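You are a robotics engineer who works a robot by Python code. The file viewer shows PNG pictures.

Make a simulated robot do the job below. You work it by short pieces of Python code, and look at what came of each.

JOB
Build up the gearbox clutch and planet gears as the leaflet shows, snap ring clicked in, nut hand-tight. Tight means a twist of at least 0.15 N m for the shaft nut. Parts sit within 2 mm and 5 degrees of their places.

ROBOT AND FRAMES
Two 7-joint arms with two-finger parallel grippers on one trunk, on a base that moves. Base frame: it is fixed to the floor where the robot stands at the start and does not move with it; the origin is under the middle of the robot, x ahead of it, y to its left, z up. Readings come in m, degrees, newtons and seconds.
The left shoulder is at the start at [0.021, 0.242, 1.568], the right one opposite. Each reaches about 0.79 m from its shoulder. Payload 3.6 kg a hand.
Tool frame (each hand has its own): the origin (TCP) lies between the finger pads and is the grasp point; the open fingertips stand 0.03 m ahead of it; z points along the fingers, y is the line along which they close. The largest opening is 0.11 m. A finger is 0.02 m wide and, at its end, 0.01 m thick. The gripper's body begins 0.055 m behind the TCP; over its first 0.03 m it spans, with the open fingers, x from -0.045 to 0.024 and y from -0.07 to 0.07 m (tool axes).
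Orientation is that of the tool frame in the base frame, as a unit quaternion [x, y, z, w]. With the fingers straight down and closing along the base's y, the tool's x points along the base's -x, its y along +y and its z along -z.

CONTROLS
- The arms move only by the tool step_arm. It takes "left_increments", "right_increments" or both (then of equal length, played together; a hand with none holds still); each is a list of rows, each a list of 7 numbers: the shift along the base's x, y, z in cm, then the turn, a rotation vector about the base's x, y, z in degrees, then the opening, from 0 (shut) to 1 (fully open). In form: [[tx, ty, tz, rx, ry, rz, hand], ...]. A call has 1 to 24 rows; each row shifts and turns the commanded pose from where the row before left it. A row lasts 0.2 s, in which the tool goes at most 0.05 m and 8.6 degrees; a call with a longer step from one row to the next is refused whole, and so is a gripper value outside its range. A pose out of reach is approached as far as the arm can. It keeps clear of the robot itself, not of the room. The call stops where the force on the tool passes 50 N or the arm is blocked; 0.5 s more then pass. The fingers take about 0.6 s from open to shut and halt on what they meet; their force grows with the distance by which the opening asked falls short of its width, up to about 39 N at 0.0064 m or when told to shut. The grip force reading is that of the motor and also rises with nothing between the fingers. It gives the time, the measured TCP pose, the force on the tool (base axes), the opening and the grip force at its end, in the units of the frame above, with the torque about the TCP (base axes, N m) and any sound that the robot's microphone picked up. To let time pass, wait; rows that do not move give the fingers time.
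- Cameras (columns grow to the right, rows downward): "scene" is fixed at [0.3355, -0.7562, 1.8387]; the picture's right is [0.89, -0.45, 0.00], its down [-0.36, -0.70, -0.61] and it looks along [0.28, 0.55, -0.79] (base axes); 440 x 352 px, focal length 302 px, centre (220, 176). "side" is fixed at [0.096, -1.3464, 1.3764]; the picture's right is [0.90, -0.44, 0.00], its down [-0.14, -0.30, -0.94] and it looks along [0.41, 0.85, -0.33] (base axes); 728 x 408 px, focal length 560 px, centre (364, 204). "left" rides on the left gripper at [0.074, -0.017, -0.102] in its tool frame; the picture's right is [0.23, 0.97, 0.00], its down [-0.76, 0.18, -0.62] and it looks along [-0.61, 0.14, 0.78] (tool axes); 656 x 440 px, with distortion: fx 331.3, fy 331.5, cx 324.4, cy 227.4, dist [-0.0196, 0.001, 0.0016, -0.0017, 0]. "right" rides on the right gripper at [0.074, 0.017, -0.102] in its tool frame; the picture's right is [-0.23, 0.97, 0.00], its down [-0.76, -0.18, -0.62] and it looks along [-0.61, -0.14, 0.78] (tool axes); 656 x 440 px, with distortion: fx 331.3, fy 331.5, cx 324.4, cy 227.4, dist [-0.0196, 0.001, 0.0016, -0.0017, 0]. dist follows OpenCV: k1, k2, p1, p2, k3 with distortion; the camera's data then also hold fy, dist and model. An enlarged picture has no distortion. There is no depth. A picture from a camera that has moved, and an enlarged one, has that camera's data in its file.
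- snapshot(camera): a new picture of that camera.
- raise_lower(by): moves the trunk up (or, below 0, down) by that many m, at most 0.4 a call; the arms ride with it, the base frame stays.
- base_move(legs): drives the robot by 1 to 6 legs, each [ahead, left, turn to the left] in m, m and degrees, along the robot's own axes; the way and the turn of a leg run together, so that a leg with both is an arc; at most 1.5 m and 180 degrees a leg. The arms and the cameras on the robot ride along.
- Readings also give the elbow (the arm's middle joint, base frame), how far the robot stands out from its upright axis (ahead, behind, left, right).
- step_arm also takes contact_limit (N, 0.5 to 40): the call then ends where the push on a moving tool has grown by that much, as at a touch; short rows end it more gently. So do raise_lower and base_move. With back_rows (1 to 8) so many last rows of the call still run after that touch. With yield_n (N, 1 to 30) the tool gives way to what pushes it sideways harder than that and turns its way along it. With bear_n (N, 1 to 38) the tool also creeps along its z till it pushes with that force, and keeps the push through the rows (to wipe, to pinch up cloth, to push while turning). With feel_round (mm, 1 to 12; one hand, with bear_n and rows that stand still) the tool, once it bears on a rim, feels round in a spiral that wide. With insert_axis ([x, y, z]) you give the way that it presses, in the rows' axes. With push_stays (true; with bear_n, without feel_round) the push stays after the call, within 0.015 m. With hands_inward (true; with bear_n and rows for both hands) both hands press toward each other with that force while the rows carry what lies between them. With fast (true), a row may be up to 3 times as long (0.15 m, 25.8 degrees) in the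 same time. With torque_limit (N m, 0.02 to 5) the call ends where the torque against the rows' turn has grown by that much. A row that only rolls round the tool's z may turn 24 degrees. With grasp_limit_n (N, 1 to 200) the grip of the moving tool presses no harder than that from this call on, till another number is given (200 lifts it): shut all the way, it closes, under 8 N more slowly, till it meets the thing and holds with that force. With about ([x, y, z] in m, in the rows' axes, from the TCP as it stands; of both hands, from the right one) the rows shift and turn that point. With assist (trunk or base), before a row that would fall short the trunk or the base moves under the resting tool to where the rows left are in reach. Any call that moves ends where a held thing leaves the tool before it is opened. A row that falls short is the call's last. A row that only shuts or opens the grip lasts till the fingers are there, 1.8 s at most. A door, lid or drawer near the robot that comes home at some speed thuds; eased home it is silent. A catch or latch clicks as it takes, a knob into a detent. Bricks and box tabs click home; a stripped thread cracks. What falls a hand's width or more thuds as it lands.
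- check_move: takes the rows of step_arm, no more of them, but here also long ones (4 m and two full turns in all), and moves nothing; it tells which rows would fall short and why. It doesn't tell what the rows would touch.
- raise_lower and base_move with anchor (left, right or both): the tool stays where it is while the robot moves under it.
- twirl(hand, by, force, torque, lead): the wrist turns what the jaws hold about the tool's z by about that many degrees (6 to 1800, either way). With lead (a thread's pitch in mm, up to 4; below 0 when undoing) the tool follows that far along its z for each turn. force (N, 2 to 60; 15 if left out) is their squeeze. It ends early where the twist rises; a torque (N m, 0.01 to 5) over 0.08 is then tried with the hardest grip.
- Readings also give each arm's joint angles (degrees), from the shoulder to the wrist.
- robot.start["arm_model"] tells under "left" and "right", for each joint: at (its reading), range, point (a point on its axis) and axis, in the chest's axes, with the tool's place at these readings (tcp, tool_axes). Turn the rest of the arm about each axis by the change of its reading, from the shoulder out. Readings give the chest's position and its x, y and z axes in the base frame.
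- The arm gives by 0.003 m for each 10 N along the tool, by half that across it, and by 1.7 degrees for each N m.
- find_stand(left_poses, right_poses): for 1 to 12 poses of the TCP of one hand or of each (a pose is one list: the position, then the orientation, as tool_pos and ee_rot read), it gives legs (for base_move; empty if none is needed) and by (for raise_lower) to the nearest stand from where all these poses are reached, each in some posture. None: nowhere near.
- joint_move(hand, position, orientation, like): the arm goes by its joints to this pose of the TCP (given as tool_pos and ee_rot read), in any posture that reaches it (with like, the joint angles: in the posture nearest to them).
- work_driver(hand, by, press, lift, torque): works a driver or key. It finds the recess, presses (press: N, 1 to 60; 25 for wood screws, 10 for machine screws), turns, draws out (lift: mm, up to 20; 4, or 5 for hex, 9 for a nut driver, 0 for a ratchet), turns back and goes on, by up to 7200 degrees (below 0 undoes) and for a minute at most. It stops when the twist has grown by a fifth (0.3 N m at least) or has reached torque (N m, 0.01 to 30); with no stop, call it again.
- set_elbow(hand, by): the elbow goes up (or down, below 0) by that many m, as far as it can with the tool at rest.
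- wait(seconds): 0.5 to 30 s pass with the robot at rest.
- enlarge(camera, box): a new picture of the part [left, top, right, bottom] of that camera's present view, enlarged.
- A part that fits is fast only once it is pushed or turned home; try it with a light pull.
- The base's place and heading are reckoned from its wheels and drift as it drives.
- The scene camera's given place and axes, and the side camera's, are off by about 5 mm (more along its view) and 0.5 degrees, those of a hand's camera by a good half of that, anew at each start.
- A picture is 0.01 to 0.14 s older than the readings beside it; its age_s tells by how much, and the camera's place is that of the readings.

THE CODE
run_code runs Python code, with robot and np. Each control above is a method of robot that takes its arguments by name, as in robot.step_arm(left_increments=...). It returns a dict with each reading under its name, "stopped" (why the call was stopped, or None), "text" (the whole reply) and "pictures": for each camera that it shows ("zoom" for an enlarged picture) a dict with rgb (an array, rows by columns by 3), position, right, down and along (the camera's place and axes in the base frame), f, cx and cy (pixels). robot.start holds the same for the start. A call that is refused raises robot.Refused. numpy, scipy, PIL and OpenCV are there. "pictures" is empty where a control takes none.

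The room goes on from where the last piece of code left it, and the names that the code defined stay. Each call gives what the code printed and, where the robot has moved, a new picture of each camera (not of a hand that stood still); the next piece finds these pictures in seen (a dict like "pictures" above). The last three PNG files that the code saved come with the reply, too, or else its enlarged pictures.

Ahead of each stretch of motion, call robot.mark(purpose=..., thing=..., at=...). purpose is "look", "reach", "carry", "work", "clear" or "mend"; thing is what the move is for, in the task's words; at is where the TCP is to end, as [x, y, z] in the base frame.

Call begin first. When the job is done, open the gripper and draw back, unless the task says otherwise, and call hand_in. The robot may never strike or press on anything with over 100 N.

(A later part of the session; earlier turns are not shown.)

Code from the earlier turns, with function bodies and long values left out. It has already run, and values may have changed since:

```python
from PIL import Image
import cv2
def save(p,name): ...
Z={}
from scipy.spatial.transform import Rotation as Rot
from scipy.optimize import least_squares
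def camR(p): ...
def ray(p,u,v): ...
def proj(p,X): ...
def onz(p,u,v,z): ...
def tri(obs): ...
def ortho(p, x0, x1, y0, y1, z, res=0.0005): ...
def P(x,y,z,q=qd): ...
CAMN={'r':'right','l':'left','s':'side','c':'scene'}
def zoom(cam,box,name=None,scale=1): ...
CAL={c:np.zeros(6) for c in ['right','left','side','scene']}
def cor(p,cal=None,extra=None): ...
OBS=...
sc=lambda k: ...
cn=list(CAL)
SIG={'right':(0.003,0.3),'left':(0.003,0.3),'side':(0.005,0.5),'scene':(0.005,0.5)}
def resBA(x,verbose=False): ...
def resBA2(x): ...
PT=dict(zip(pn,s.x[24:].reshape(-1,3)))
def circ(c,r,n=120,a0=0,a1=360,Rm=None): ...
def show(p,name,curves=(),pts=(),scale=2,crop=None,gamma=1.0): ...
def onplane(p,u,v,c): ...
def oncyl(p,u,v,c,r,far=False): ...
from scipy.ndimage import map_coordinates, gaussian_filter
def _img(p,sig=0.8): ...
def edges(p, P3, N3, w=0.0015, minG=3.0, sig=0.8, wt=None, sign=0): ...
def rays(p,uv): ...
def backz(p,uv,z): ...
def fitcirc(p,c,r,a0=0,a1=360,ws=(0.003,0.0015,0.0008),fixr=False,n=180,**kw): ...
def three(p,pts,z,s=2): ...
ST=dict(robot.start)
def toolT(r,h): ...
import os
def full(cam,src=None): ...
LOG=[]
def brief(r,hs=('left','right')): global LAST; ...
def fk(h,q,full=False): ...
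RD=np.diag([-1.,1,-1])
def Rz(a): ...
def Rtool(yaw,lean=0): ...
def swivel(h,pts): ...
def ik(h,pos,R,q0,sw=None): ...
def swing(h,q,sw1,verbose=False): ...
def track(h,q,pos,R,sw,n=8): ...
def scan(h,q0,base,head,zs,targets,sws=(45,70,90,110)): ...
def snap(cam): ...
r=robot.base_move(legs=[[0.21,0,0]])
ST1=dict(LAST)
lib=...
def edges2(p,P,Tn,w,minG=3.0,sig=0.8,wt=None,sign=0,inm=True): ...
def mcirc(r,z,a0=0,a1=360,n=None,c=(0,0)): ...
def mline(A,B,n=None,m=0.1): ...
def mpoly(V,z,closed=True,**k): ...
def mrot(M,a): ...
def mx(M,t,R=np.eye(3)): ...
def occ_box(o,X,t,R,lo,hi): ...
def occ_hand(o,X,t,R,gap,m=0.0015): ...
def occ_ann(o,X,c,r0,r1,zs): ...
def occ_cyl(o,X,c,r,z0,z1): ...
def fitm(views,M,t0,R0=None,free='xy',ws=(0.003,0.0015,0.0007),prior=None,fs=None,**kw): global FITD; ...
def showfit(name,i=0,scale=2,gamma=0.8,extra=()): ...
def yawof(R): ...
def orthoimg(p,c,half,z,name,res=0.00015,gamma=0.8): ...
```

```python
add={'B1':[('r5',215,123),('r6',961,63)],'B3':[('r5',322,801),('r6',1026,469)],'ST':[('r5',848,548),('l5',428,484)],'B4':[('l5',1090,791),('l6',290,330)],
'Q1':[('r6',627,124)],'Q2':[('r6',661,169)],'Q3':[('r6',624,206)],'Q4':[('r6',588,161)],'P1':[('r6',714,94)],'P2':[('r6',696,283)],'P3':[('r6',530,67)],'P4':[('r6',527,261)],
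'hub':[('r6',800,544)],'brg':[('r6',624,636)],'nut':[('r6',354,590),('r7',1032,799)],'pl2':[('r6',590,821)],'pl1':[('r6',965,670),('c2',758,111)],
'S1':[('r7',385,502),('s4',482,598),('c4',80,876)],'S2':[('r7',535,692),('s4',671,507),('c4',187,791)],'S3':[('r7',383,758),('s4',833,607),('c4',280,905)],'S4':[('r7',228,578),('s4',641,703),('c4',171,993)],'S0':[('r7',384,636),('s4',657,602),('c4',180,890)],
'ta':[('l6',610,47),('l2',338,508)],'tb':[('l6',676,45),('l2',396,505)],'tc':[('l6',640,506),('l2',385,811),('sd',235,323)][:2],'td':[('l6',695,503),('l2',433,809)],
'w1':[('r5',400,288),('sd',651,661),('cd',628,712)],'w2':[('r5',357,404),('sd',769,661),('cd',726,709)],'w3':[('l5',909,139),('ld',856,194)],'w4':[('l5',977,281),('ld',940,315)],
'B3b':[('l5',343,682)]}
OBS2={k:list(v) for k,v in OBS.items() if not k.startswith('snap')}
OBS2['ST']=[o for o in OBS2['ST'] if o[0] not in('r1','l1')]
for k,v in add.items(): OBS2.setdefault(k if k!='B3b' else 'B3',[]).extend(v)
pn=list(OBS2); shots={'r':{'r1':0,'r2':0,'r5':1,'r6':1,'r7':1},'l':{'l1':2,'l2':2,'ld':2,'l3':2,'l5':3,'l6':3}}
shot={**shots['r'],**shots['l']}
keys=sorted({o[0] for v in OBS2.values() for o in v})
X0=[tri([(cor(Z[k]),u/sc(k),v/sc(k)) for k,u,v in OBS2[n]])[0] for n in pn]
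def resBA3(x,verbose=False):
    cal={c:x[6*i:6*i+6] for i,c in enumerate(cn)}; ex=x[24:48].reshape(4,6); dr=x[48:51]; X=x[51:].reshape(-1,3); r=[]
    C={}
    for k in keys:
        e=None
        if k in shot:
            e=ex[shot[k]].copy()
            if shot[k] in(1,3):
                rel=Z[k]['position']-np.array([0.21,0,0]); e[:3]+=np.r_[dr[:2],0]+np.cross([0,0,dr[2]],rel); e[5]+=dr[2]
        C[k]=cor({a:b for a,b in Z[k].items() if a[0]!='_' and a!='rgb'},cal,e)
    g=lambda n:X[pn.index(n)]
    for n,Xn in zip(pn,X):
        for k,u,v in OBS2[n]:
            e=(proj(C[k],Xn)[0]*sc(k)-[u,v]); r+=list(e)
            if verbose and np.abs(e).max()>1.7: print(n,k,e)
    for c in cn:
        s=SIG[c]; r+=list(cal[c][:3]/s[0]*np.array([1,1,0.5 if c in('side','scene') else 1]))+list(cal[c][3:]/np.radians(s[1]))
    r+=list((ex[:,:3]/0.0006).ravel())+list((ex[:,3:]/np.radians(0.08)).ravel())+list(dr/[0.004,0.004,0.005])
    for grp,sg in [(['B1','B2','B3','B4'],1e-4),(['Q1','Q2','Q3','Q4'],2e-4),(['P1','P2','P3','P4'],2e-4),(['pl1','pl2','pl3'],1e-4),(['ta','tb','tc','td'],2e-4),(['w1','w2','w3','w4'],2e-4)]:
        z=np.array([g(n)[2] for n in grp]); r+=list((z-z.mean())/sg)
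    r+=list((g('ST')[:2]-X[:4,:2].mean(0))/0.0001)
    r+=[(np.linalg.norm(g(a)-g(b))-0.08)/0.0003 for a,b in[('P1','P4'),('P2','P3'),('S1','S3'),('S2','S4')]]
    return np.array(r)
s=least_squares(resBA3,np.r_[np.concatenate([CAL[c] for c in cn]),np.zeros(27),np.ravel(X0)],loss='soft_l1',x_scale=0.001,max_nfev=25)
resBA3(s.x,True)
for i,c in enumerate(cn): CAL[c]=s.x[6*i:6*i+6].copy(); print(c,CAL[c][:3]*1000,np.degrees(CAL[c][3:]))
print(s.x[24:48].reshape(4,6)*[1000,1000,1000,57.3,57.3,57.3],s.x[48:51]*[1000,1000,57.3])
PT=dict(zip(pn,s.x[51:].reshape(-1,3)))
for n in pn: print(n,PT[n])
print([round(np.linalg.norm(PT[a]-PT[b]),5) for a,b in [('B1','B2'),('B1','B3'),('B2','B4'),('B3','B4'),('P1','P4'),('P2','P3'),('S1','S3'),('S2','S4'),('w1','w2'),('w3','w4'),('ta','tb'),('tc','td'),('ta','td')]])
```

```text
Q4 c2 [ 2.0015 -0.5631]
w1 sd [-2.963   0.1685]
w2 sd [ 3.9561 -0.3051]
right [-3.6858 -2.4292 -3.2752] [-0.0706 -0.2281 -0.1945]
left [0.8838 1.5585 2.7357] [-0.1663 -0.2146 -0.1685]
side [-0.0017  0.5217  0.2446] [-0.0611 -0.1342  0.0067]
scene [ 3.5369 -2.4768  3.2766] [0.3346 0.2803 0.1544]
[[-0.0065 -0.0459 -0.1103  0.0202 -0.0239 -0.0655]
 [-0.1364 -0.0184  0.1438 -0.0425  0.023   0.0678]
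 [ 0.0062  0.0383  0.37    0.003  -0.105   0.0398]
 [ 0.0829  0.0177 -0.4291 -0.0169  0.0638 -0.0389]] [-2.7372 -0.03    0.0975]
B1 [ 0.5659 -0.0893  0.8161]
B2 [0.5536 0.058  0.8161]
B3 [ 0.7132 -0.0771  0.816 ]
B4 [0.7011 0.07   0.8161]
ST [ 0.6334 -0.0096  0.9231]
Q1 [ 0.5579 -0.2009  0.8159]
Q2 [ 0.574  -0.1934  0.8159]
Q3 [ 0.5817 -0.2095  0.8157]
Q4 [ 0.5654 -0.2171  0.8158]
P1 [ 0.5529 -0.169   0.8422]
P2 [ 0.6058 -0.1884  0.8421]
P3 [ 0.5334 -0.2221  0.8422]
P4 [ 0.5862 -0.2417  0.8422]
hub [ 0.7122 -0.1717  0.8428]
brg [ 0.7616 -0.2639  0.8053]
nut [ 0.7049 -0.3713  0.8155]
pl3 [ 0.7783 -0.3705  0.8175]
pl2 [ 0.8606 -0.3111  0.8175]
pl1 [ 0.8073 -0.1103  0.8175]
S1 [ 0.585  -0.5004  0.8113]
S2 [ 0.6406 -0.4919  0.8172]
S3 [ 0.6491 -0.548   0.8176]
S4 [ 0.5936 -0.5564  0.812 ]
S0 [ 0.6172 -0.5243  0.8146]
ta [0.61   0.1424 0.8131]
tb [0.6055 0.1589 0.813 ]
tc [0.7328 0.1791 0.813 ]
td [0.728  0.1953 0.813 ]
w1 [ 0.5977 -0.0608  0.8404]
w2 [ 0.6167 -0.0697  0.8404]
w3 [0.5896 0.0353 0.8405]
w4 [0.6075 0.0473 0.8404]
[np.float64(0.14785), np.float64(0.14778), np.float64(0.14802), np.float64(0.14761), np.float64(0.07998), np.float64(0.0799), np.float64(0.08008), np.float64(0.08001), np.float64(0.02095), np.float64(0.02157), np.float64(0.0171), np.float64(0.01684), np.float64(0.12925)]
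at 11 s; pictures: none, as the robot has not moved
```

```python
def orth(R): u,s_,vt=np.linalg.svd(R); return u@vt
MOUNT={}
for h,sg in(('right',1),('left',-1)):
    MOUNT[h]=(np.array([0.074,0.017*sg,-0.102]),orth(np.array([[-0.2250*sg,0.9744,0],[-0.7628,-0.1761*sg,-0.6222],[-0.6063,-0.1400*sg,0.7829]]).T))
def toolfrom(p):
    # raw (uncorrected) hand picture -> tool pose
    mp,mR=MOUNT[p['cam']]; R=orth(camR(p))@mR.T; return np.array(p['position'])-R@mp,R
def intool(p):
    # picture with its camera given in the tool frame
    q=dict(p); mp,mR=MOUNT[p['cam']]; q['position']=mp.copy(); q['right'],q['down'],q['along']=mR.T; return cor(q)
def fingermodel(g,hw=0.0097,zt=0.0298):
    M=[]
    for s in(1,-1):
        M+=[mline([-hw,s*g,zt],[hw,s*g,zt],n=25),mline([-hw,s*g,zt],[-hw,s*g,-0.01],n=30,m=0.05),mline([hw,s*(g+0.0005),zt],[hw,s*(g+0.004),zt],n=8)]
    return np.vstack(M)
for h,ks in(('right',('rfa','rfb')),('left',('lfa','lfb'))):
    g=robot.start[h+'_finger_gap']/2
    for ff in ('xyz',):
        t,R,info=fitm([(intool(Z[k]),None) for k in ks],fingermodel(g),[0,0,0],free=ff,ws=(0.003,0.0015,0.0006,0.0004),sig=1.5,minG=1.5); print(h,info)
    ims=[]
    for i in(0,1): showfit('tmp.png',i,scale=1,gamma=0.7); ims.append(np.array(Image.open('tmp.png')))
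    Image.fromarray(np.hstack(ims)).save('l1.png' if h=='right' else 'l2.png')
os.remove('tmp.png')
for h in('left','right'): print(toolfrom(Z[h[0]+'5'])[0],ST1[h+'_tool_pos'],toolfrom(Z[h[0]+'1'])[0],ST[h+'_tool_pos'])
```

```text
right {'n': 252, 'found': 92, 'inl': 92, 'rms': 0.095, 'd': array([ 0.12, -1.26, -3.32,  0.  ,  0.  ,  0.  ]), 'sd': array([0.08, 0.03, 0.08])}
left {'n': 252, 'found': 86, 'inl': 86, 'rms': 0.087, 'd': array([ 0.83, -1.68, -4.24,  0.  ,  0.  ,  0.  ]), 'sd': array([0.07, 0.03, 0.08])}
[0.596  0.1465 1.1424] [0.5962, 0.1451, 1.143] [0.3835 0.1467 1.1409] [0.3833, 0.1469, 1.1429]
[ 0.5886 -0.165   1.1196] [0.5876, -0.1668, 1.1198] [ 0.3763 -0.1653  1.1202] [0.3767, -0.1674, 1.1191]
at 11 s; pictures: l1.png, l2.png
```

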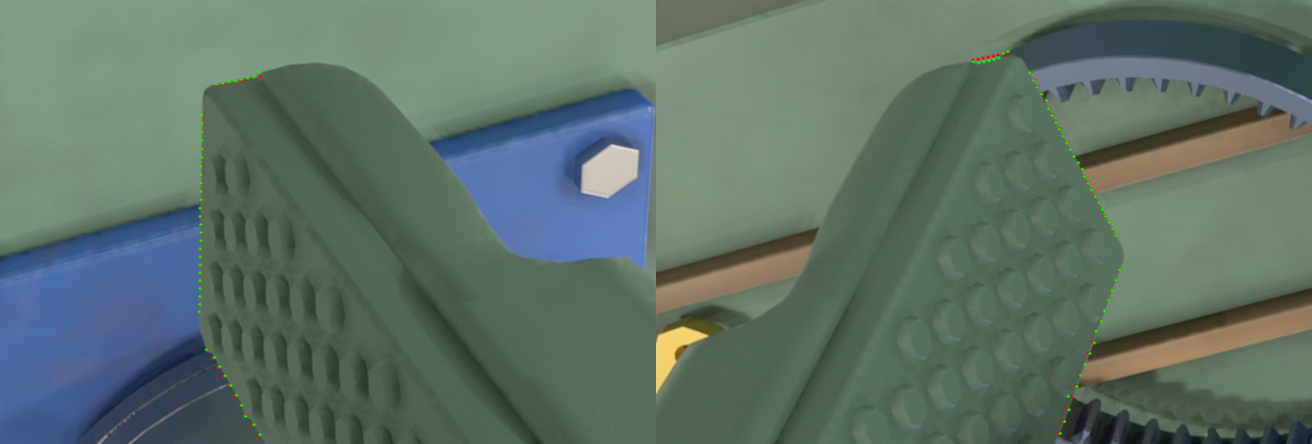

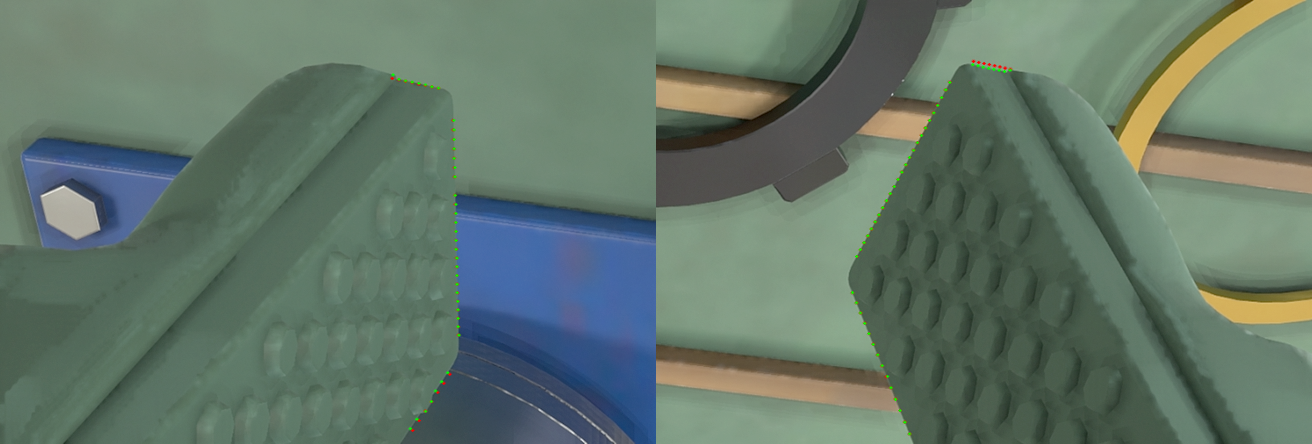

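```python
lib2=r'''
from scipy.spatial.transform import Slerp
HN=('left','right')
def reading(h,r=None):
    r=r or LAST; return np.array(r[h+'_tool_pos']),Rot.from_quat(r[h+'_ee_rot']).as_matrix()
def rounded(W,rad):
    W=[np.array(w,float) for w in W]; out=[W[0]]
    for i in range(1,len(W)-1):
        a=W[i-1]-W[i]; b=W[i+1]-W[i]; la=np.linalg.norm(a); lb=np.linalg.norm(b)
        if la<1e-9 or lb<1e-9: continue
        A=W[i]+a/la*min(rad,la*(0.6 if i==1 else 0.5)); B=W[i]+b/lb*min(rad,lb*(0.6 if i==len(W)-2 else 0.5))
        for s in np.linspace(0,1,12): out.append((1-s)**2*A+2*s*(1-s)*W[i]+s*s*B)
    out.append(W[-1]); return np.array(out)
def ease(n,a=0.3):
    t=np.linspace(0,1,2001); v=np.minimum(1,np.minimum(t,1-t)/a); v=0.12+0.88*v; s=np.cumsum(v); s=(s-s[0])/(s[-1]-s[0])
    return np.interp(np.linspace(0,1,n+1),t,s)
def plan(W,rv=(0,0,0),g0=None,g1=None,n=None,v=0.036,rad=0.05,rwin=(0,1),gwin=(0,1),w=7.0):
    """W: way points from the present pose; rv: whole turn (deg, base axes); g0,g1: gap in m"""
    C=rounded(W,rad); L=np.r_[0,np.cumsum(np.linalg.norm(np.diff(C,axis=0),axis=1))]; rv=np.array(rv,float)
    need=max(2,int(np.ceil(L[-1]/v*1.36)),int(np.ceil(np.linalg.norm(rv)/w*1.36/(rwin[1]-rwin[0]))))
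    n=min(24,need) if n is None else n
    s=ease(n); Pp=np.stack([np.interp(s*L[-1],L+np.arange(len(L))*1e-12,C[:,i]) for i in range(3)],1)
    fr=np.clip((s-rwin[0])/(rwin[1]-rwin[0]),0,1); fg=np.clip((np.linspace(0,1,n+1)-gwin[0])/(gwin[1]-gwin[0]),0,1)
    g1=g0 if g1 is None else g1; G=g0+(g1-g0)*fg; last=g0
    for i in range(1,n+1):
        if abs(G[i]-last)<0.0035 or 0<abs(g1-G[i])<0.0035: G[i]=last if fg[i]<1 else g1
        last=G[i]
    return [list((Pp[i+1]-Pp[i])*100)+list(rv*(fr[i+1]-fr[i]))+[float(np.clip(G[i+1]/0.11,0,1))] for i in range(n)]
GAP={'left':0.11,'right':0.11}
def spec(h,W,R=None,g=None,rel=False,p0=None,R0=None,**k):
    t,Rr=reading(h); t=t if p0 is None else np.array(p0); Rr=RC[h] if R0 is None else R0
    W=np.atleast_2d(np.array(W,float)); W=np.vstack([t,W+t if rel else W])
    rv=np.zeros(3) if R is None else np.degrees(Rot.from_matrix(R@Rr.T).as_rotvec())
    return dict(h=h,W=W,rv=rv,g0=GAP[h],g1=GAP[h] if g is None else g,**k)
RC={'left':RD.copy(),'right':RD.copy()}
def rowsof(*specs):
    pl=lambda s,n=None: plan(**{**{k:v for k,v in s.items() if k!='h'},**({'n':n} if n else {})})
    n=max(len(pl(s)) for s in specs); return {s['h']+'_increments':pl(s,n) for s in specs}
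def run(rows,quiet=False,**opt):
    rows={k:[[float(a) for a in r] for r in v] for k,v in rows.items()}
    r=robot.step_arm(**rows,**opt)
    for k,v in rows.items():
        h=k.split('_')[0]; GAP[h]=v[-1][6]*0.11
        if r['stopped'] is None:
            for row in v: RC[h]=Rot.from_rotvec(np.radians(row[3:6])).as_matrix()@RC[h]
        elif any(np.any(np.array(row[3:6])!=0) for row in v): RC[h]=reading(h,r)[1]
    if quiet:
        global LAST; LAST=r; LOG.append({k:v for k,v in r.items() if k!='pictures'})
    else: brief(r,[k.split('_')[0] for k in rows])
    return r
def go(*specs,check=True,**opt):
    rows=rowsof(*specs)
    if check:
        c=robot.check_move(**{k:[[float(a) for a in r] for r in v] for k,v in rows.items()})
        if 'short' in c['text']: print('CHECK:',c['text']); raise RuntimeError('would fall short')
    return run(rows,**opt)
def grip(h,g,n=3,**opt): return run({h+'_increments':[[0,0,0,0,0,0,g/0.11]]*n},**opt)
def tiles(cam,X,zm=2.5,margin=8,raw=None):
    raw=raw or snap(cam); H,W=raw['rgb'].shape[:2]; uv=proj(cor(raw),X)
    lo=np.maximum(uv.min(0)-margin,0); hi=np.minimum(uv.max(0)+margin,[W,H]); sz=np.array([W,H])/zm
    nx,ny=np.maximum(1,np.ceil((hi-lo)/sz-0.05)).astype(int); out=[]
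    for i in range(nx):
        for j in range(ny):
            a=lo+(hi-lo)*[i/nx,j/ny]; b=lo+(hi-lo)*[(i+1)/nx,(j+1)/ny]
            out.append(zoom(cam,[a[0],a[1],b[0],b[1]]))
    return out
def sheet(name,ims,cols=2):
    h=max(i.shape[0] for i in ims); w=max(i.shape[1] for i in ims); rows=(len(ims)+cols-1)//cols; S=np.zeros((rows*h,cols*w,3),np.uint8)
    for k,i in enumerate(ims): S[k//cols*h:k//cols*h+i.shape[0],k%cols*w:k%cols*w+i.shape[1]]=i
    Image.fromarray(S).save(name)
def drawn(p,curves=(),pts=(),scale=1,gamma=0.8):
    show(p,'/tmp/_t.png',curves,pts,scale=scale,gamma=gamma); return np.array(Image.open('/tmp/_t.png'))
def fitsheet(name,scale=None,gamma=0.8):
    scale=scale or (2 if len(FITD)==1 else 1)
    sheet(name,[drawn(p,[Wp] if len(Wp) else [],[m] if len(m) else [],scale,gamma) for p,Wp,m in FITD],1 if len(FITD)==1 else 2)
'''
exec(lib2)
robot.mark(purpose='reach',thing='piston',at=[0.529,0.158,0.88])
r=robot.raise_lower(by=-0.13); brief(r); print(r['chest position'],r['chest axes'])
print(np.array(plan([[0,0,0],[-0.067,0.012,-0.05],[-0.067,0.012,-0.13]],g0=0.11,g1=0.048)))
```

```text
t 13.0 stopped None
  left [0.595, 0.1456, 1.0132] [-0.001, 1.0, 0.0, 0.001] F [-0.3, -0.4, -0.3] M [-0.02, 0.0, -0.02] gap 0.1098 gf 0.1 
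     elbow [0.53, 0.4215, 1.2527] q [124.4, 40.5, -107.8, 127.0, 132.0, -93.2, 110.1]
  right [0.587, -0.1673, 0.9905] [0.001, 1.0, 0.0, 0.0] F [0.0, -0.5, -0.4] M [0.01, 0.0, 0.03] gap 0.1103 gf 0.1 
     elbow [0.5241, -0.4526, 1.192] q [108.1, 46.7, -94.4, 130.5, -118.3, 106.1, -130.2]
[0.2722, -0.0003, 1.1615] [[0.9853, -0.0009, -0.1708], [0.001, 1.0, 0.0001], [0.1708, -0.0002, 0.9853]]
[[-1.033   0.185  -0.7709  0.      0.      0.      0.9061]
 [-2.3694  0.4244 -1.8067  0.      0.      0.      0.8121]
 [-2.2204  0.3977 -2.7347  0.      0.      0.      0.7182]
 [-1.0155  0.1819 -3.3871  0.      0.      0.      0.6242]
 [-0.0617  0.011  -3.0035  0.      0.      0.      0.5303]
 [ 0.      0.     -1.297   0.      0.      0.      0.4364]]
at 13 s; pictures: scene, right, left, side
```

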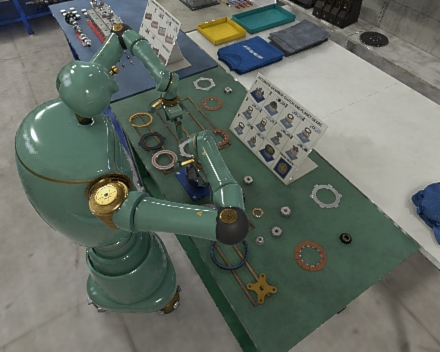

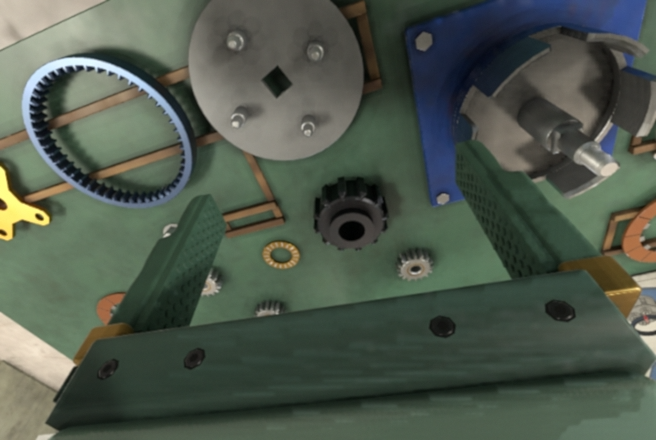

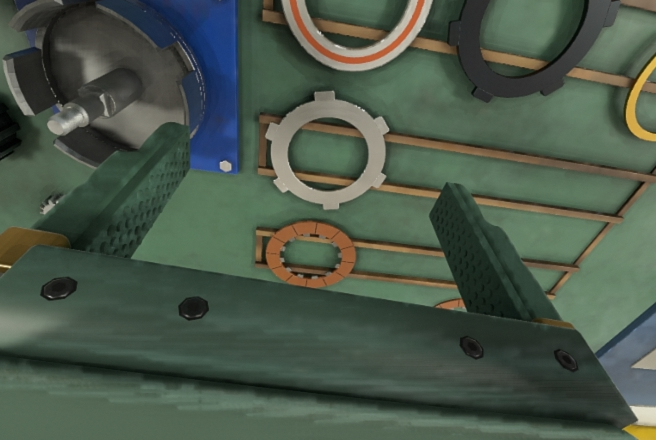

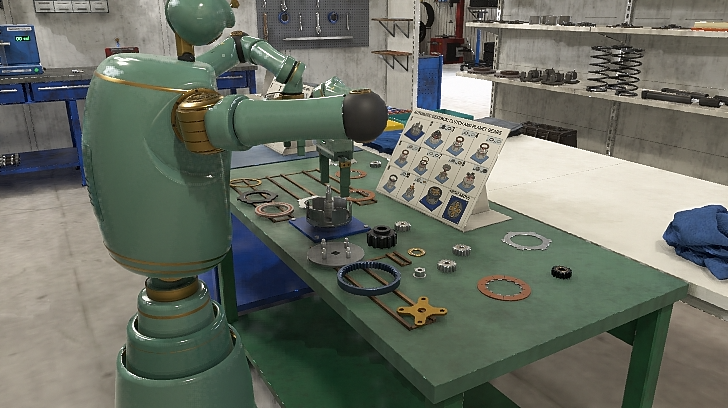

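```python
EX=s.x[24:48].reshape(4,6).copy(); DR=s.x[48:51].copy()
def wpic(k):
    e=None
    if k in shot:
        e=EX[shot[k]].copy()
        if shot[k] in(1,3):
            rel=Z[k]['position']-np.array([0.21,0,0]); e[:3]+=np.r_[DR[:2],0]+np.cross([0,0,DR[2]],rel); e[5]+=DR[2]
    return cor(Z[k],None,e)
D0=np.array([0.6334,-0.0096,0.8025]); PHI=4.75; T=0.8025
VW=[(wpic(k),None) for k in('r5','l5','ld','sd','cd','r1','l1')]
def fitdims(mk,x0,views,t,R,ws=(0.001,0.0006,0.0004),occ=None,**kw):
    x=np.array(x0,float)
    for w in ws:
        D=[]; Wd=mx(mk(x),t,R)
        for p,oc in views:
            keep=np.arange(len(Wd)); o=np.array(p['position'])
            if oc: keep=keep[~oc(o,Wd[:,:3])]
            if occ: keep=keep[~occ(o,Wd[keep,:3])]
            I,m,nn=edges2(p,Wd[keep,:3],Wd[keep,3:],w,**kw); I=keep[I]; D.append((p,I,m,nn,((Wd[I,:3]-o)@p['along'])/p['f']))
        def f(y):
            Wp=mx(mk(y),t,R)[:,:3]; return np.concatenate([((proj(p,Wp[I])-m)*nn).sum(1)*k for p,I,m,nn,k in D if len(I)])
        x=least_squares(f,x,loss='cauchy',f_scale=w/4,x_scale=0.001).x
    e=f(x); global FITD; FITD=[(p,mx(mk(x),t,R)[I,:3],m) for p,I,m,nn,k in D]
    return x,len(e),int((np.abs(e)<0.0003).sum()),round(float(np.median(np.abs(e))*1000),3)
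walls=lambda r,z,n=14:np.vstack([mcirc(r,z,60*k+13,60*k+47,n) for k in range(6)])
RD0=Rz(PHI)
print('top outer',fitdims(lambda x:walls(*x),[0.063,0.070],VW,D0,RD0))
print('top inner ch',fitdims(lambda x:walls(*x),[0.0595,0.066],VW,D0,RD0))
print('slot floor inner',fitdims(lambda x:mcirc(*x,n=150),[0.059,0.038],VW,D0,RD0))
print('shaft top',fitdims(lambda x:mcirc(*x,n=30),[0.0042,0.1206],VW,D0,RD0))
print('plate',fitdims(lambda x:mpoly([(x[0],x[0]),(-x[0],x[0]),(-x[0],-x[0]),(x[0],-x[0])],x[1],n=30),[0.084,0.010],VW,D0,RD0))
hexs=lambda r,z,a=0,b=0.0739:np.vstack([mpoly([(sx*b+r*np.cos(np.radians(a+60*k)),sy*b+r*np.sin(np.radians(a+60*k))) for k in range(6)],z,n=4,m=0.2) for sx in(1,-1) for sy in(1,-1)])
print('hex',fitdims(lambda x:hexs(x[0],x[1],x[2]*1000,x[3]),[0.0058,0.0136,0,0.0739],VW,D0,RD0))
cur=[mx(m_,D0,RD0)[:,:3] for m_ in(walls(0.063,0.070),walls(0.0595,0.066),mcirc(0.059,0.038),hexs(0.0058,0.0136),mcirc(0.0042,0.1206),mcirc(0.0128,0.0735),mcirc(0.0128,0.030),mcirc(0.008,0.0985))]
show(wpic('l5'),'l1.png',cur); show(wpic('r5'),'l2.png',cur); show(wpic('sd'),'l3.png',cur)
```

```text
top outer (array([0.0629, 0.0699]), 460, 391, 0.125)
top inner ch (array([0.0592, 0.065 ]), 305, 192, 0.202)
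slot floor inner (array([0.0584, 0.0379]), 488, 267, 0.265)
shaft top (array([0.0045, 0.121 ]), 175, 160, 0.109)
plate (array([0.0844, 0.0098]), 418, 280, 0.18)
hex (array([ 0.0067,  0.0137, -0.0003,  0.0739]), 431, 342, 0.161)
at 13 s; pictures: l1.png, l2.png, l3.png
```

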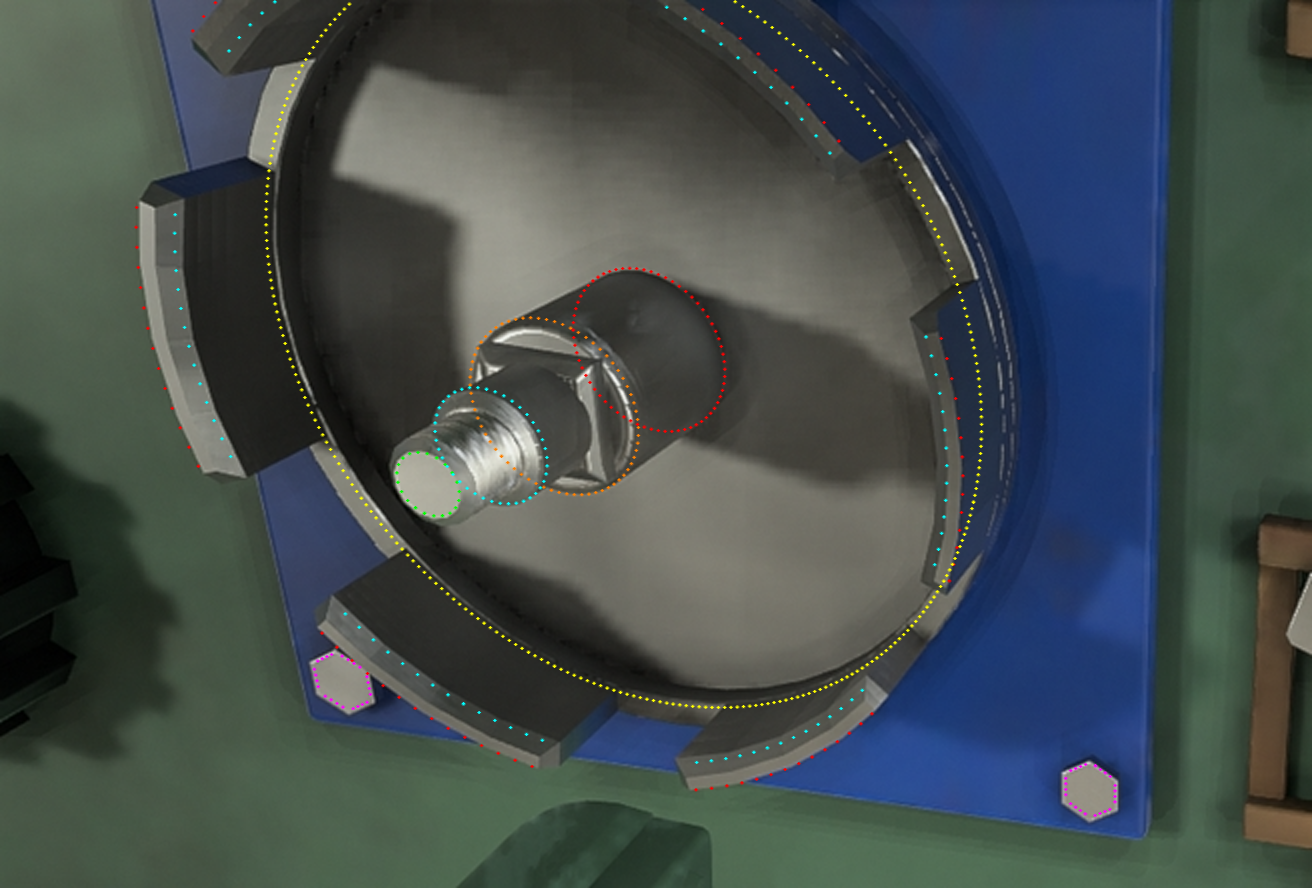

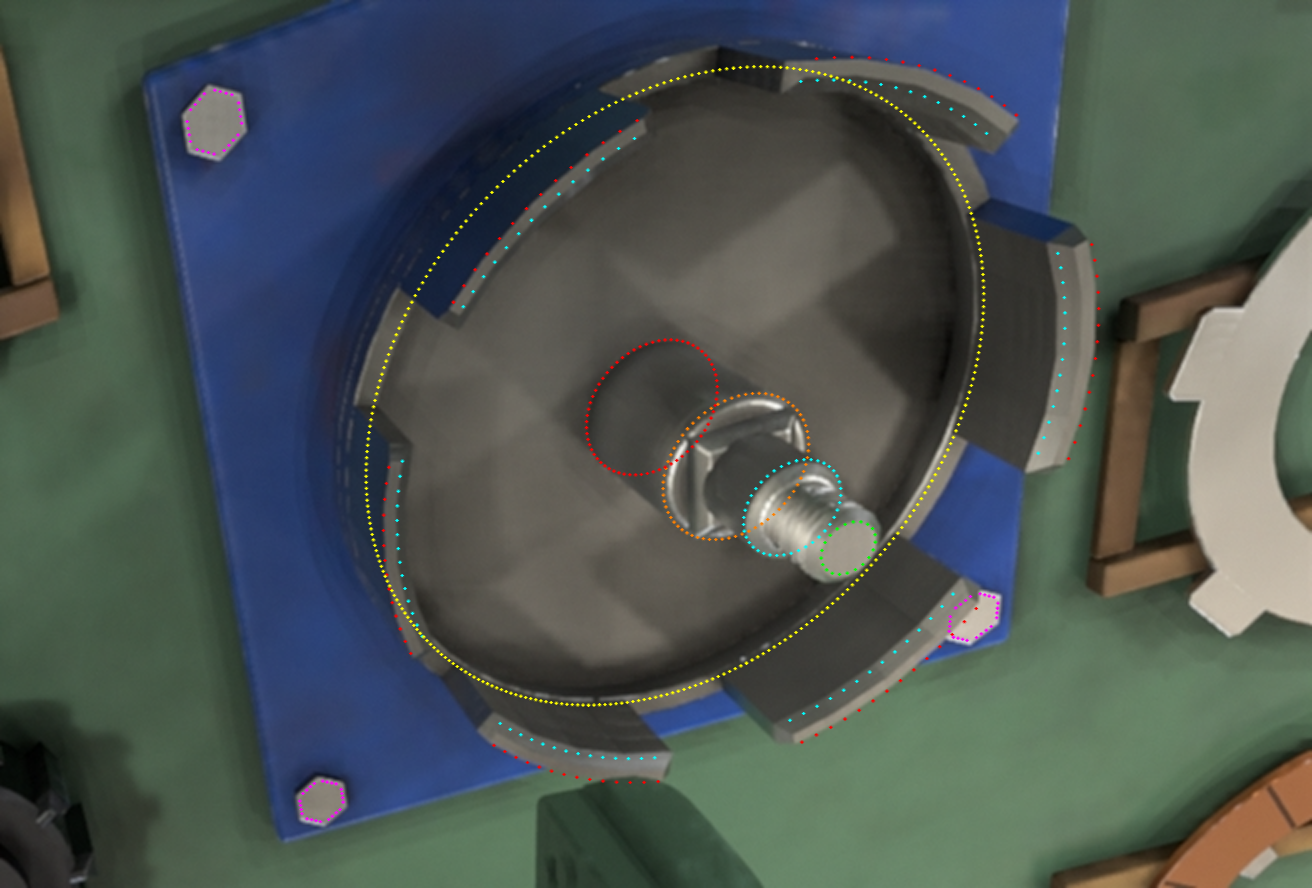

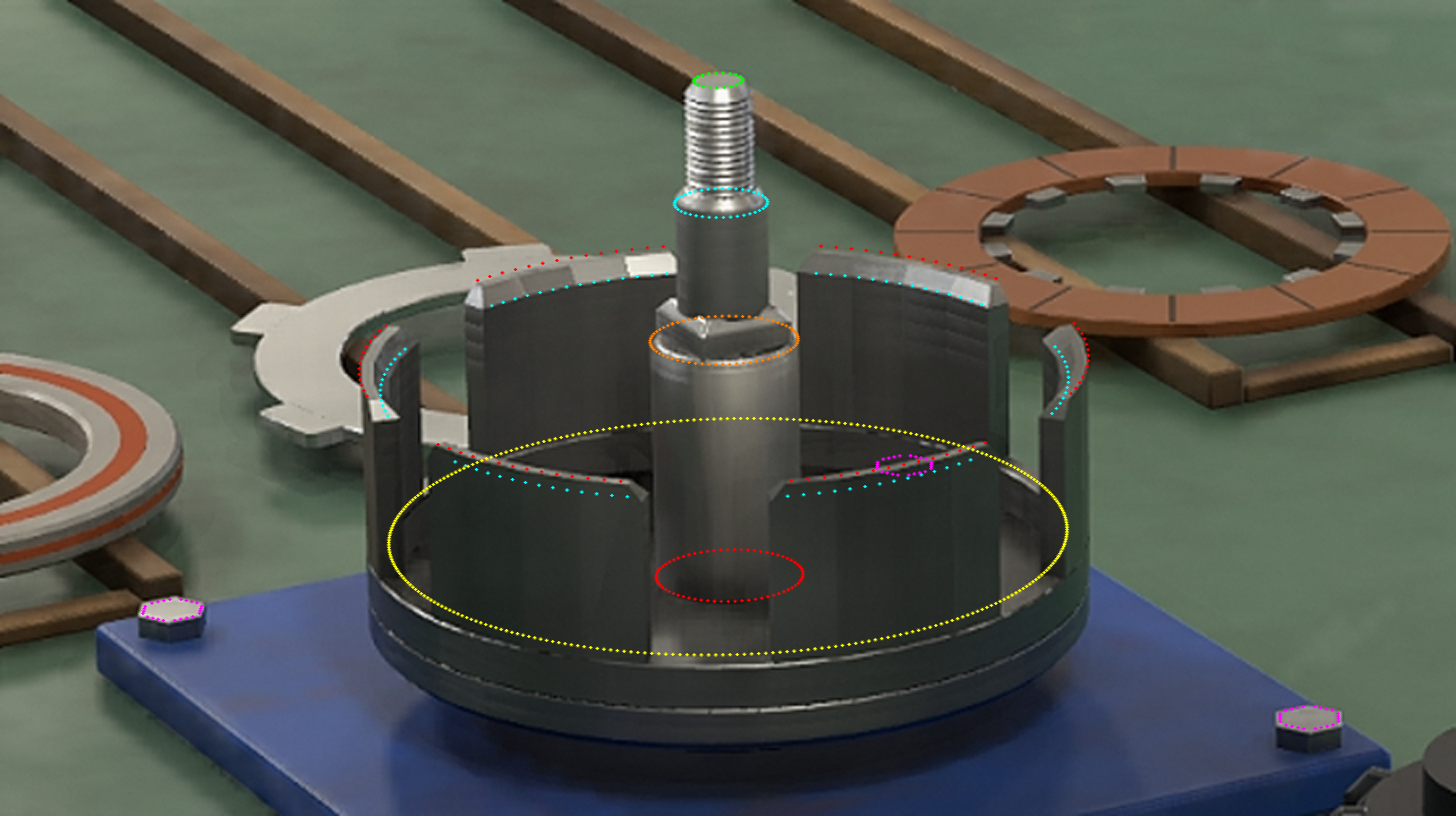

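```python
print('top outer',fitdims(lambda x:walls(*x),[0.0627,0.0692],VW[:5],D0,RD0,ws=(0.0005,0.0003)))
print('top inner ch',fitdims(lambda x:walls(*x),[0.058,0.0655],VW[:5],D0,RD0,ws=(0.0006,0.0004)))
print('slot floor inner',fitdims(lambda x:mcirc(*x,n=150),[0.0578,0.0372],VW[:5],D0,RD0,ws=(0.0006,0.0004)))
robot.mark(purpose='reach',thing='piston and hub',at=[0.531,0.158,0.885])
r=go(spec('left',[[0.531,0.158,0.96],[0.531,0.158,0.885]],g=0.048),spec('right',[[0.714,-0.172,0.96],[0.714,-0.172,0.905]],g=0.062))
```

```text
top outer (array([0.0629, 0.0697]), 362, 330, 0.146)
top inner ch (array([0.058 , 0.0665]), 331, 289, 0.148)
slot floor inner (array([0.0577, 0.0369]), 391, 297, 0.169)
t 14.8 stopped None
  left [0.5302, 0.1594, 0.8835] [0.0, 1.0, 0.002, 0.0] F [-0.3, 0.4, 0.2] M [0.02, -0.03, 0.0] gap 0.0481 gf 0.0 
     elbow [0.5437, 0.429, 1.1756] q [106.9, 41.5, -118.0, 139.1, 99.9, -84.4, 123.2]
  right [0.7132, -0.1725, 0.904] [-0.001, 1.0, 0.002, 0.001] F [1.0, -0.1, 0.3] M [0.0, 0.02, 0.0] gap 0.0619 gf 0.2 
     elbow [0.5566, -0.4117, 1.1506] q [99.1, 37.6, -100.6, 99.9, -121.0, 94.6, -145.9]
  > left joints allow a turn about the tool's z of: [300.0, -50.0]
  > right joints allow a turn about the tool's z of: [340.0, -30.0]
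at 15 s; pictures: scene, right, left, side
```

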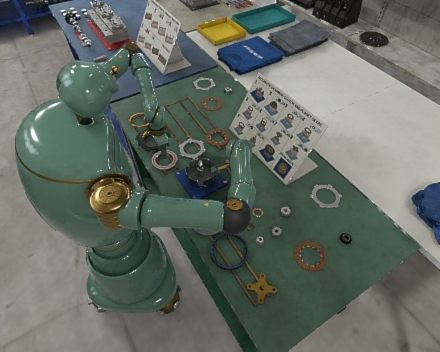

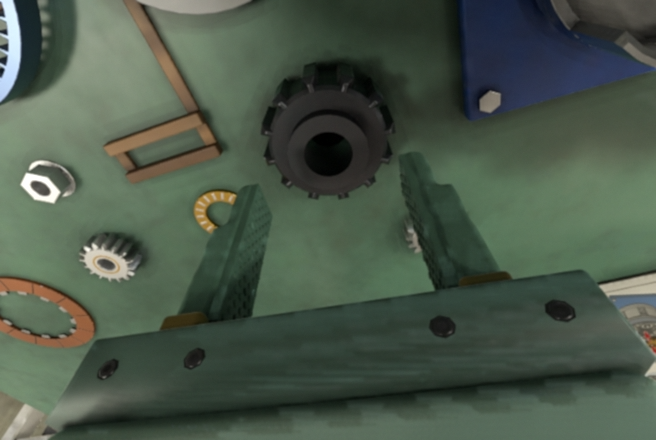

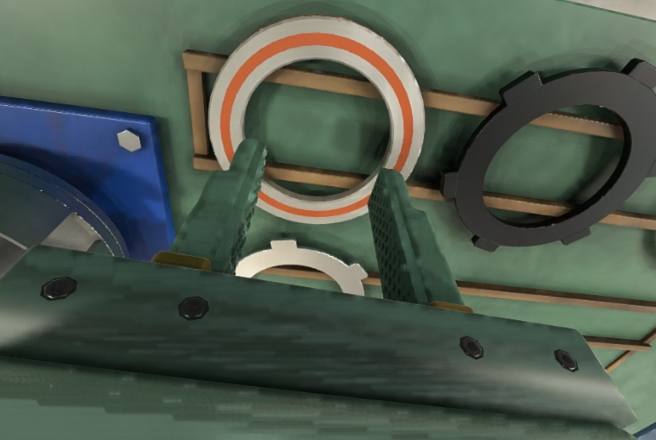

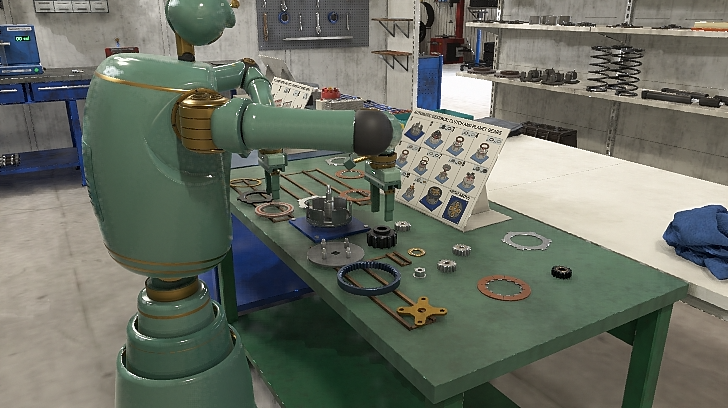

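```python
FP={'right':[(Z['rfa'],0.11),(Z['rfb'],0.11)],'left':[(Z['lfa'],0.11),(Z['lfb'],0.11)]}
for h in HN:
    raw=snap(h); t,R=toolfrom(raw); g=GAP[h]
    for sg in(1,-1):
        uv=proj(intool(raw),[0,sg*(g/2+0.002),0.02])[0]
        FP[h].append((zoom(h,[uv[0]-35,uv[1]-35,uv[0]+35,uv[1]+35]),g))
def fitfing(x0):
    x=np.array(x0,float)  # dR(3), dL(3), pad offset, half width
    for w in(0.002,0.001,0.0005,0.0003):
        D=[]
        for j,h in enumerate(('right','left')):
            for p,g in FP[h]:
                q=intool(p); Wd=mx(fingermodel(g/2+x[6],x[7]),x[3*j:3*j+3]); I,m,nn=edges2(q,Wd[:,:3],Wd[:,3:],w,sig=1.5,minG=1.5); D.append((j,g,q,I,m,nn))
        f=lambda y:np.concatenate([((proj(q,fingermodel(g/2+y[6],y[7])[I,:3]+y[3*j:3*j+3])-m)*nn).sum(1)*0.15/q['f'] for j,g,q,I,m,nn in D])
        s_=least_squares(f,x,loss='cauchy',f_scale=w/4,x_scale=0.001); x=s_.x
    global FITD; FITD=[(q,fingermodel(g/2+x[6],x[7])[I,:3]+x[3*j:3*j+3],m) for j,g,q,I,m,nn in D]
    return x,np.median(np.abs(f(x)))
x,e=fitfing([0,-0.0013,-0.0025,0.0005,-0.0017,-0.0035,0.0003,0.0097]); print(x*1000,e*1000); XF=x
FITD=FITD[2:4]+FITD[6:]; fitsheet('l1.png',gamma=0.7)
```

```text
[-0.7385 -1.4559 -1.9439 -0.265  -1.4536 -2.3089  0.736   9.8132] 0.03229582234501744
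at 15 s; pictures: _t.png, l1.png
```

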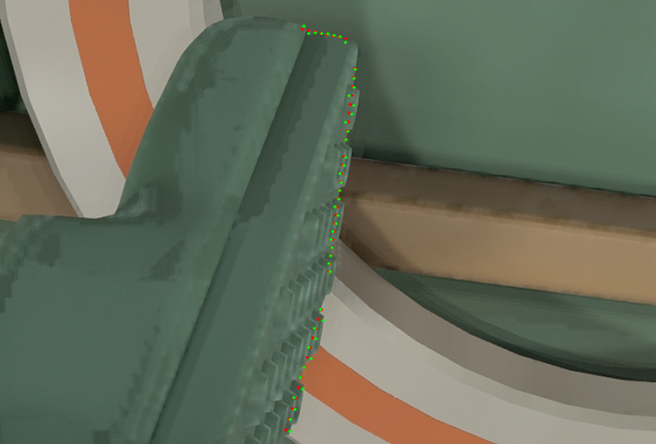

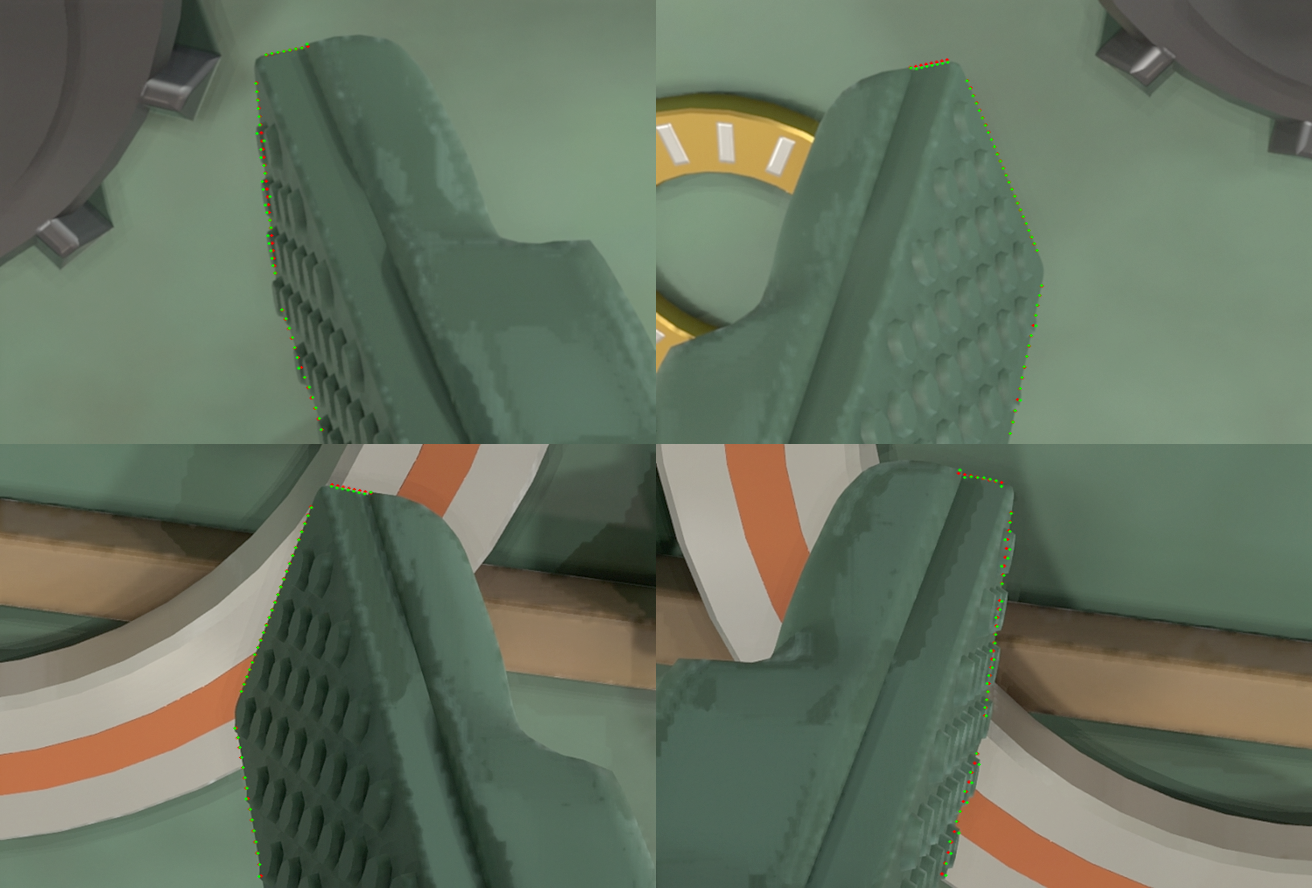

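```python
CAL0={k:v.copy() for k,v in CAL.items()}
for j,h in enumerate(('right','left')): CAL[h][:3]+=MOUNT[h][1].T@(-XF[3*j:3*j+3])
def drawn(p,curves=(),pts=(),scale=1,gamma=0.8):
    im=(255*(p['rgb']/255.)**gamma).astype(np.uint8)
    im=cv2.resize(im,None,fx=scale,fy=scale,interpolation=cv2.INTER_CUBIC).copy()
    cols=[(255,0,0),(0,255,255),(255,255,0),(255,0,255),(0,255,0),(255,128,0)]
    for i,c in enumerate(curves):
        for q in proj(p,np.atleast_2d(c)[:,:3])*scale-0.5:
            if np.all(np.abs(q)<1e4): cv2.circle(im,(int(round(q[0]*16)),int(round(q[1]*16))),16,cols[i%6],-1,cv2.LINE_AA,4)
    for i,P_ in enumerate(pts):
        for q in np.atleast_2d(P_)*scale-0.5: cv2.circle(im,(int(round(q[0]*16)),int(round(q[1]*16))),12,cols[(i+4)%6],-1,cv2.LINE_AA,4)
    return im
def show(p,name,curves=(),pts=(),scale=2,gamma=0.8): Image.fromarray(drawn(p,curves,pts,scale,gamma)).save(name)
def hview(h,X,zm=2.5,gap=None,extra=None):
    raw=snap(h); t,R=toolfrom(raw); g=LAST[h+'_finger_gap'] if gap is None else gap
    oc=(lambda o,X_:occ_hand(o,X_,t,R,g)|extra(o,X_)) if extra else (lambda o,X_:occ_hand(o,X_,t,R,g))
    return [(cor(p),oc) for p in tiles(h,X,zm,raw=raw)],t,R
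# piston dimensions from the start pictures (world frame)
pv=[(cor(Z['l2'],CAL0),None),(cor(Z['s2']),None)]
t,R,info=fitm(pv,mcirc(0.051,0),[0.529,0.158,0.818],free='xyz'); print(t,info)
for r0 in(0.051,0.0455,0.040): print(fitdims(lambda x:mcirc(x[0],0,n=150),[r0],pv[:1],t,R))
V,tl,Rl=hview('left',circ([0.531,0.158,0.817],0.06),2.0)
MP=np.vstack([mcirc(0.0508,0),mcirc(0.0453,0)])
t,R,info=fitm(V,mcirc(0.0508,0),[0.531,0.157,0.816],free='xyz'); print('piston',t,info,'tool',tl,np.degrees(Rot.from_matrix(Rl@RD.T).as_rotvec())); pist=t
for r0 in(0.051,0.0455,0.040): print(fitdims(lambda x:mcirc(x[0],0,n=150),[r0],V,t,R))
t2,R2,info=fitm(V,mcirc(0.0508,0),t,free='xyzuv'); print(info)
fitsheet('l1.png')
V,tr,Rr=hview('right',circ([0.714,-0.172,0.83],0.045),3.0)
MH=np.vstack([mcirc(0.022,0),mcirc(0.0131,0)])
t,R,info=fitm(V,MH,[0.714,-0.172,0.841],free='xyz',minG=1.5); print('hub',t,info,'tool',tr,np.degrees(Rot.from_matrix(Rr@RD.T).as_rotvec())); hubp=t
fitsheet('l2.png',gamma=0.5)
```

```text
[0.5288 0.1569 0.8184] {'n': 534, 'found': 534, 'inl': 360, 'rms': 0.117, 'd': array([-0.15, -1.15,  0.41,  0.  ,  0.  ,  0.  ]), 'sd': array([0.03, 0.05, 0.03])}
(array([0.0505]), 150, 89, 0.252)
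(array([0.0457]), 150, 90, 0.203)
(array([0.0406]), 85, 67, 0.116)
piston [0.5309 0.1576 0.8162] {'n': 416, 'found': 264, 'inl': 264, 'rms': 0.047, 'd': array([-0.12,  0.6 ,  0.22,  0.  ,  0.  ,  0.  ]), 'sd': array([0.03, 0.02, 0.07])} tool [0.5291 0.1593 0.8843] [ 0.1958 -0.0307  0.1824]
(array([0.0508]), 149, 149, 0.03)
(array([0.0459]), 150, 150, 0.034)
(array([0.0397]), 133, 85, 0.182)
{'n': 416, 'found': 263, 'inl': 263, 'rms': 0.039, 'd': array([ 0.  , -0.  , -0.09,  0.04, -0.16,  0.  ]), 'sd': array([0.03, 0.04, 0.09, 0.17, 0.12])}
hub [ 0.7133 -0.1721  0.8411] {'n': 366, 'found': 249, 'inl': 249, 'rms': 0.067, 'd': array([-0.67, -0.13,  0.14,  0.  ,  0.  ,  0.  ]), 'sd': array([0.08, 0.03, 0.18])} tool [ 0.7133 -0.1711  0.9046] [ 0.1568 -0.1636 -0.1948]
at 15 s; pictures: l1.png, l2.png
```

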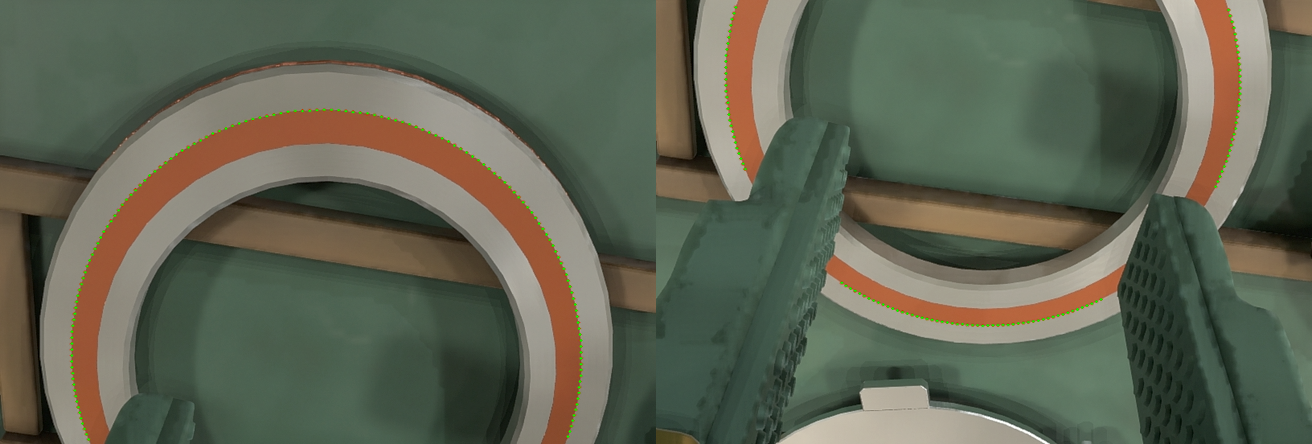

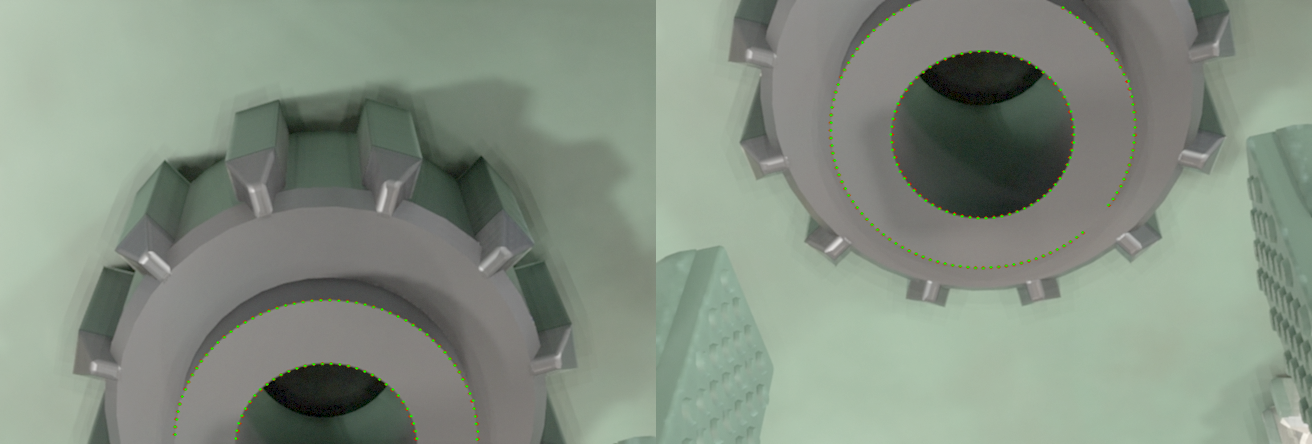

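```python
a=zoom('side',[425,123,449,150]); b=zoom('side',[410,153,434,175]); c=zoom('side',[432,168,456,187])
for nm,p in(('l1.png',a),('l2.png',b),('l3.png',c)): show(p,nm,scale=2,gamma=0.6)
```

```text
at 15 s; pictures: l1.png, l2.png, l3.png
```

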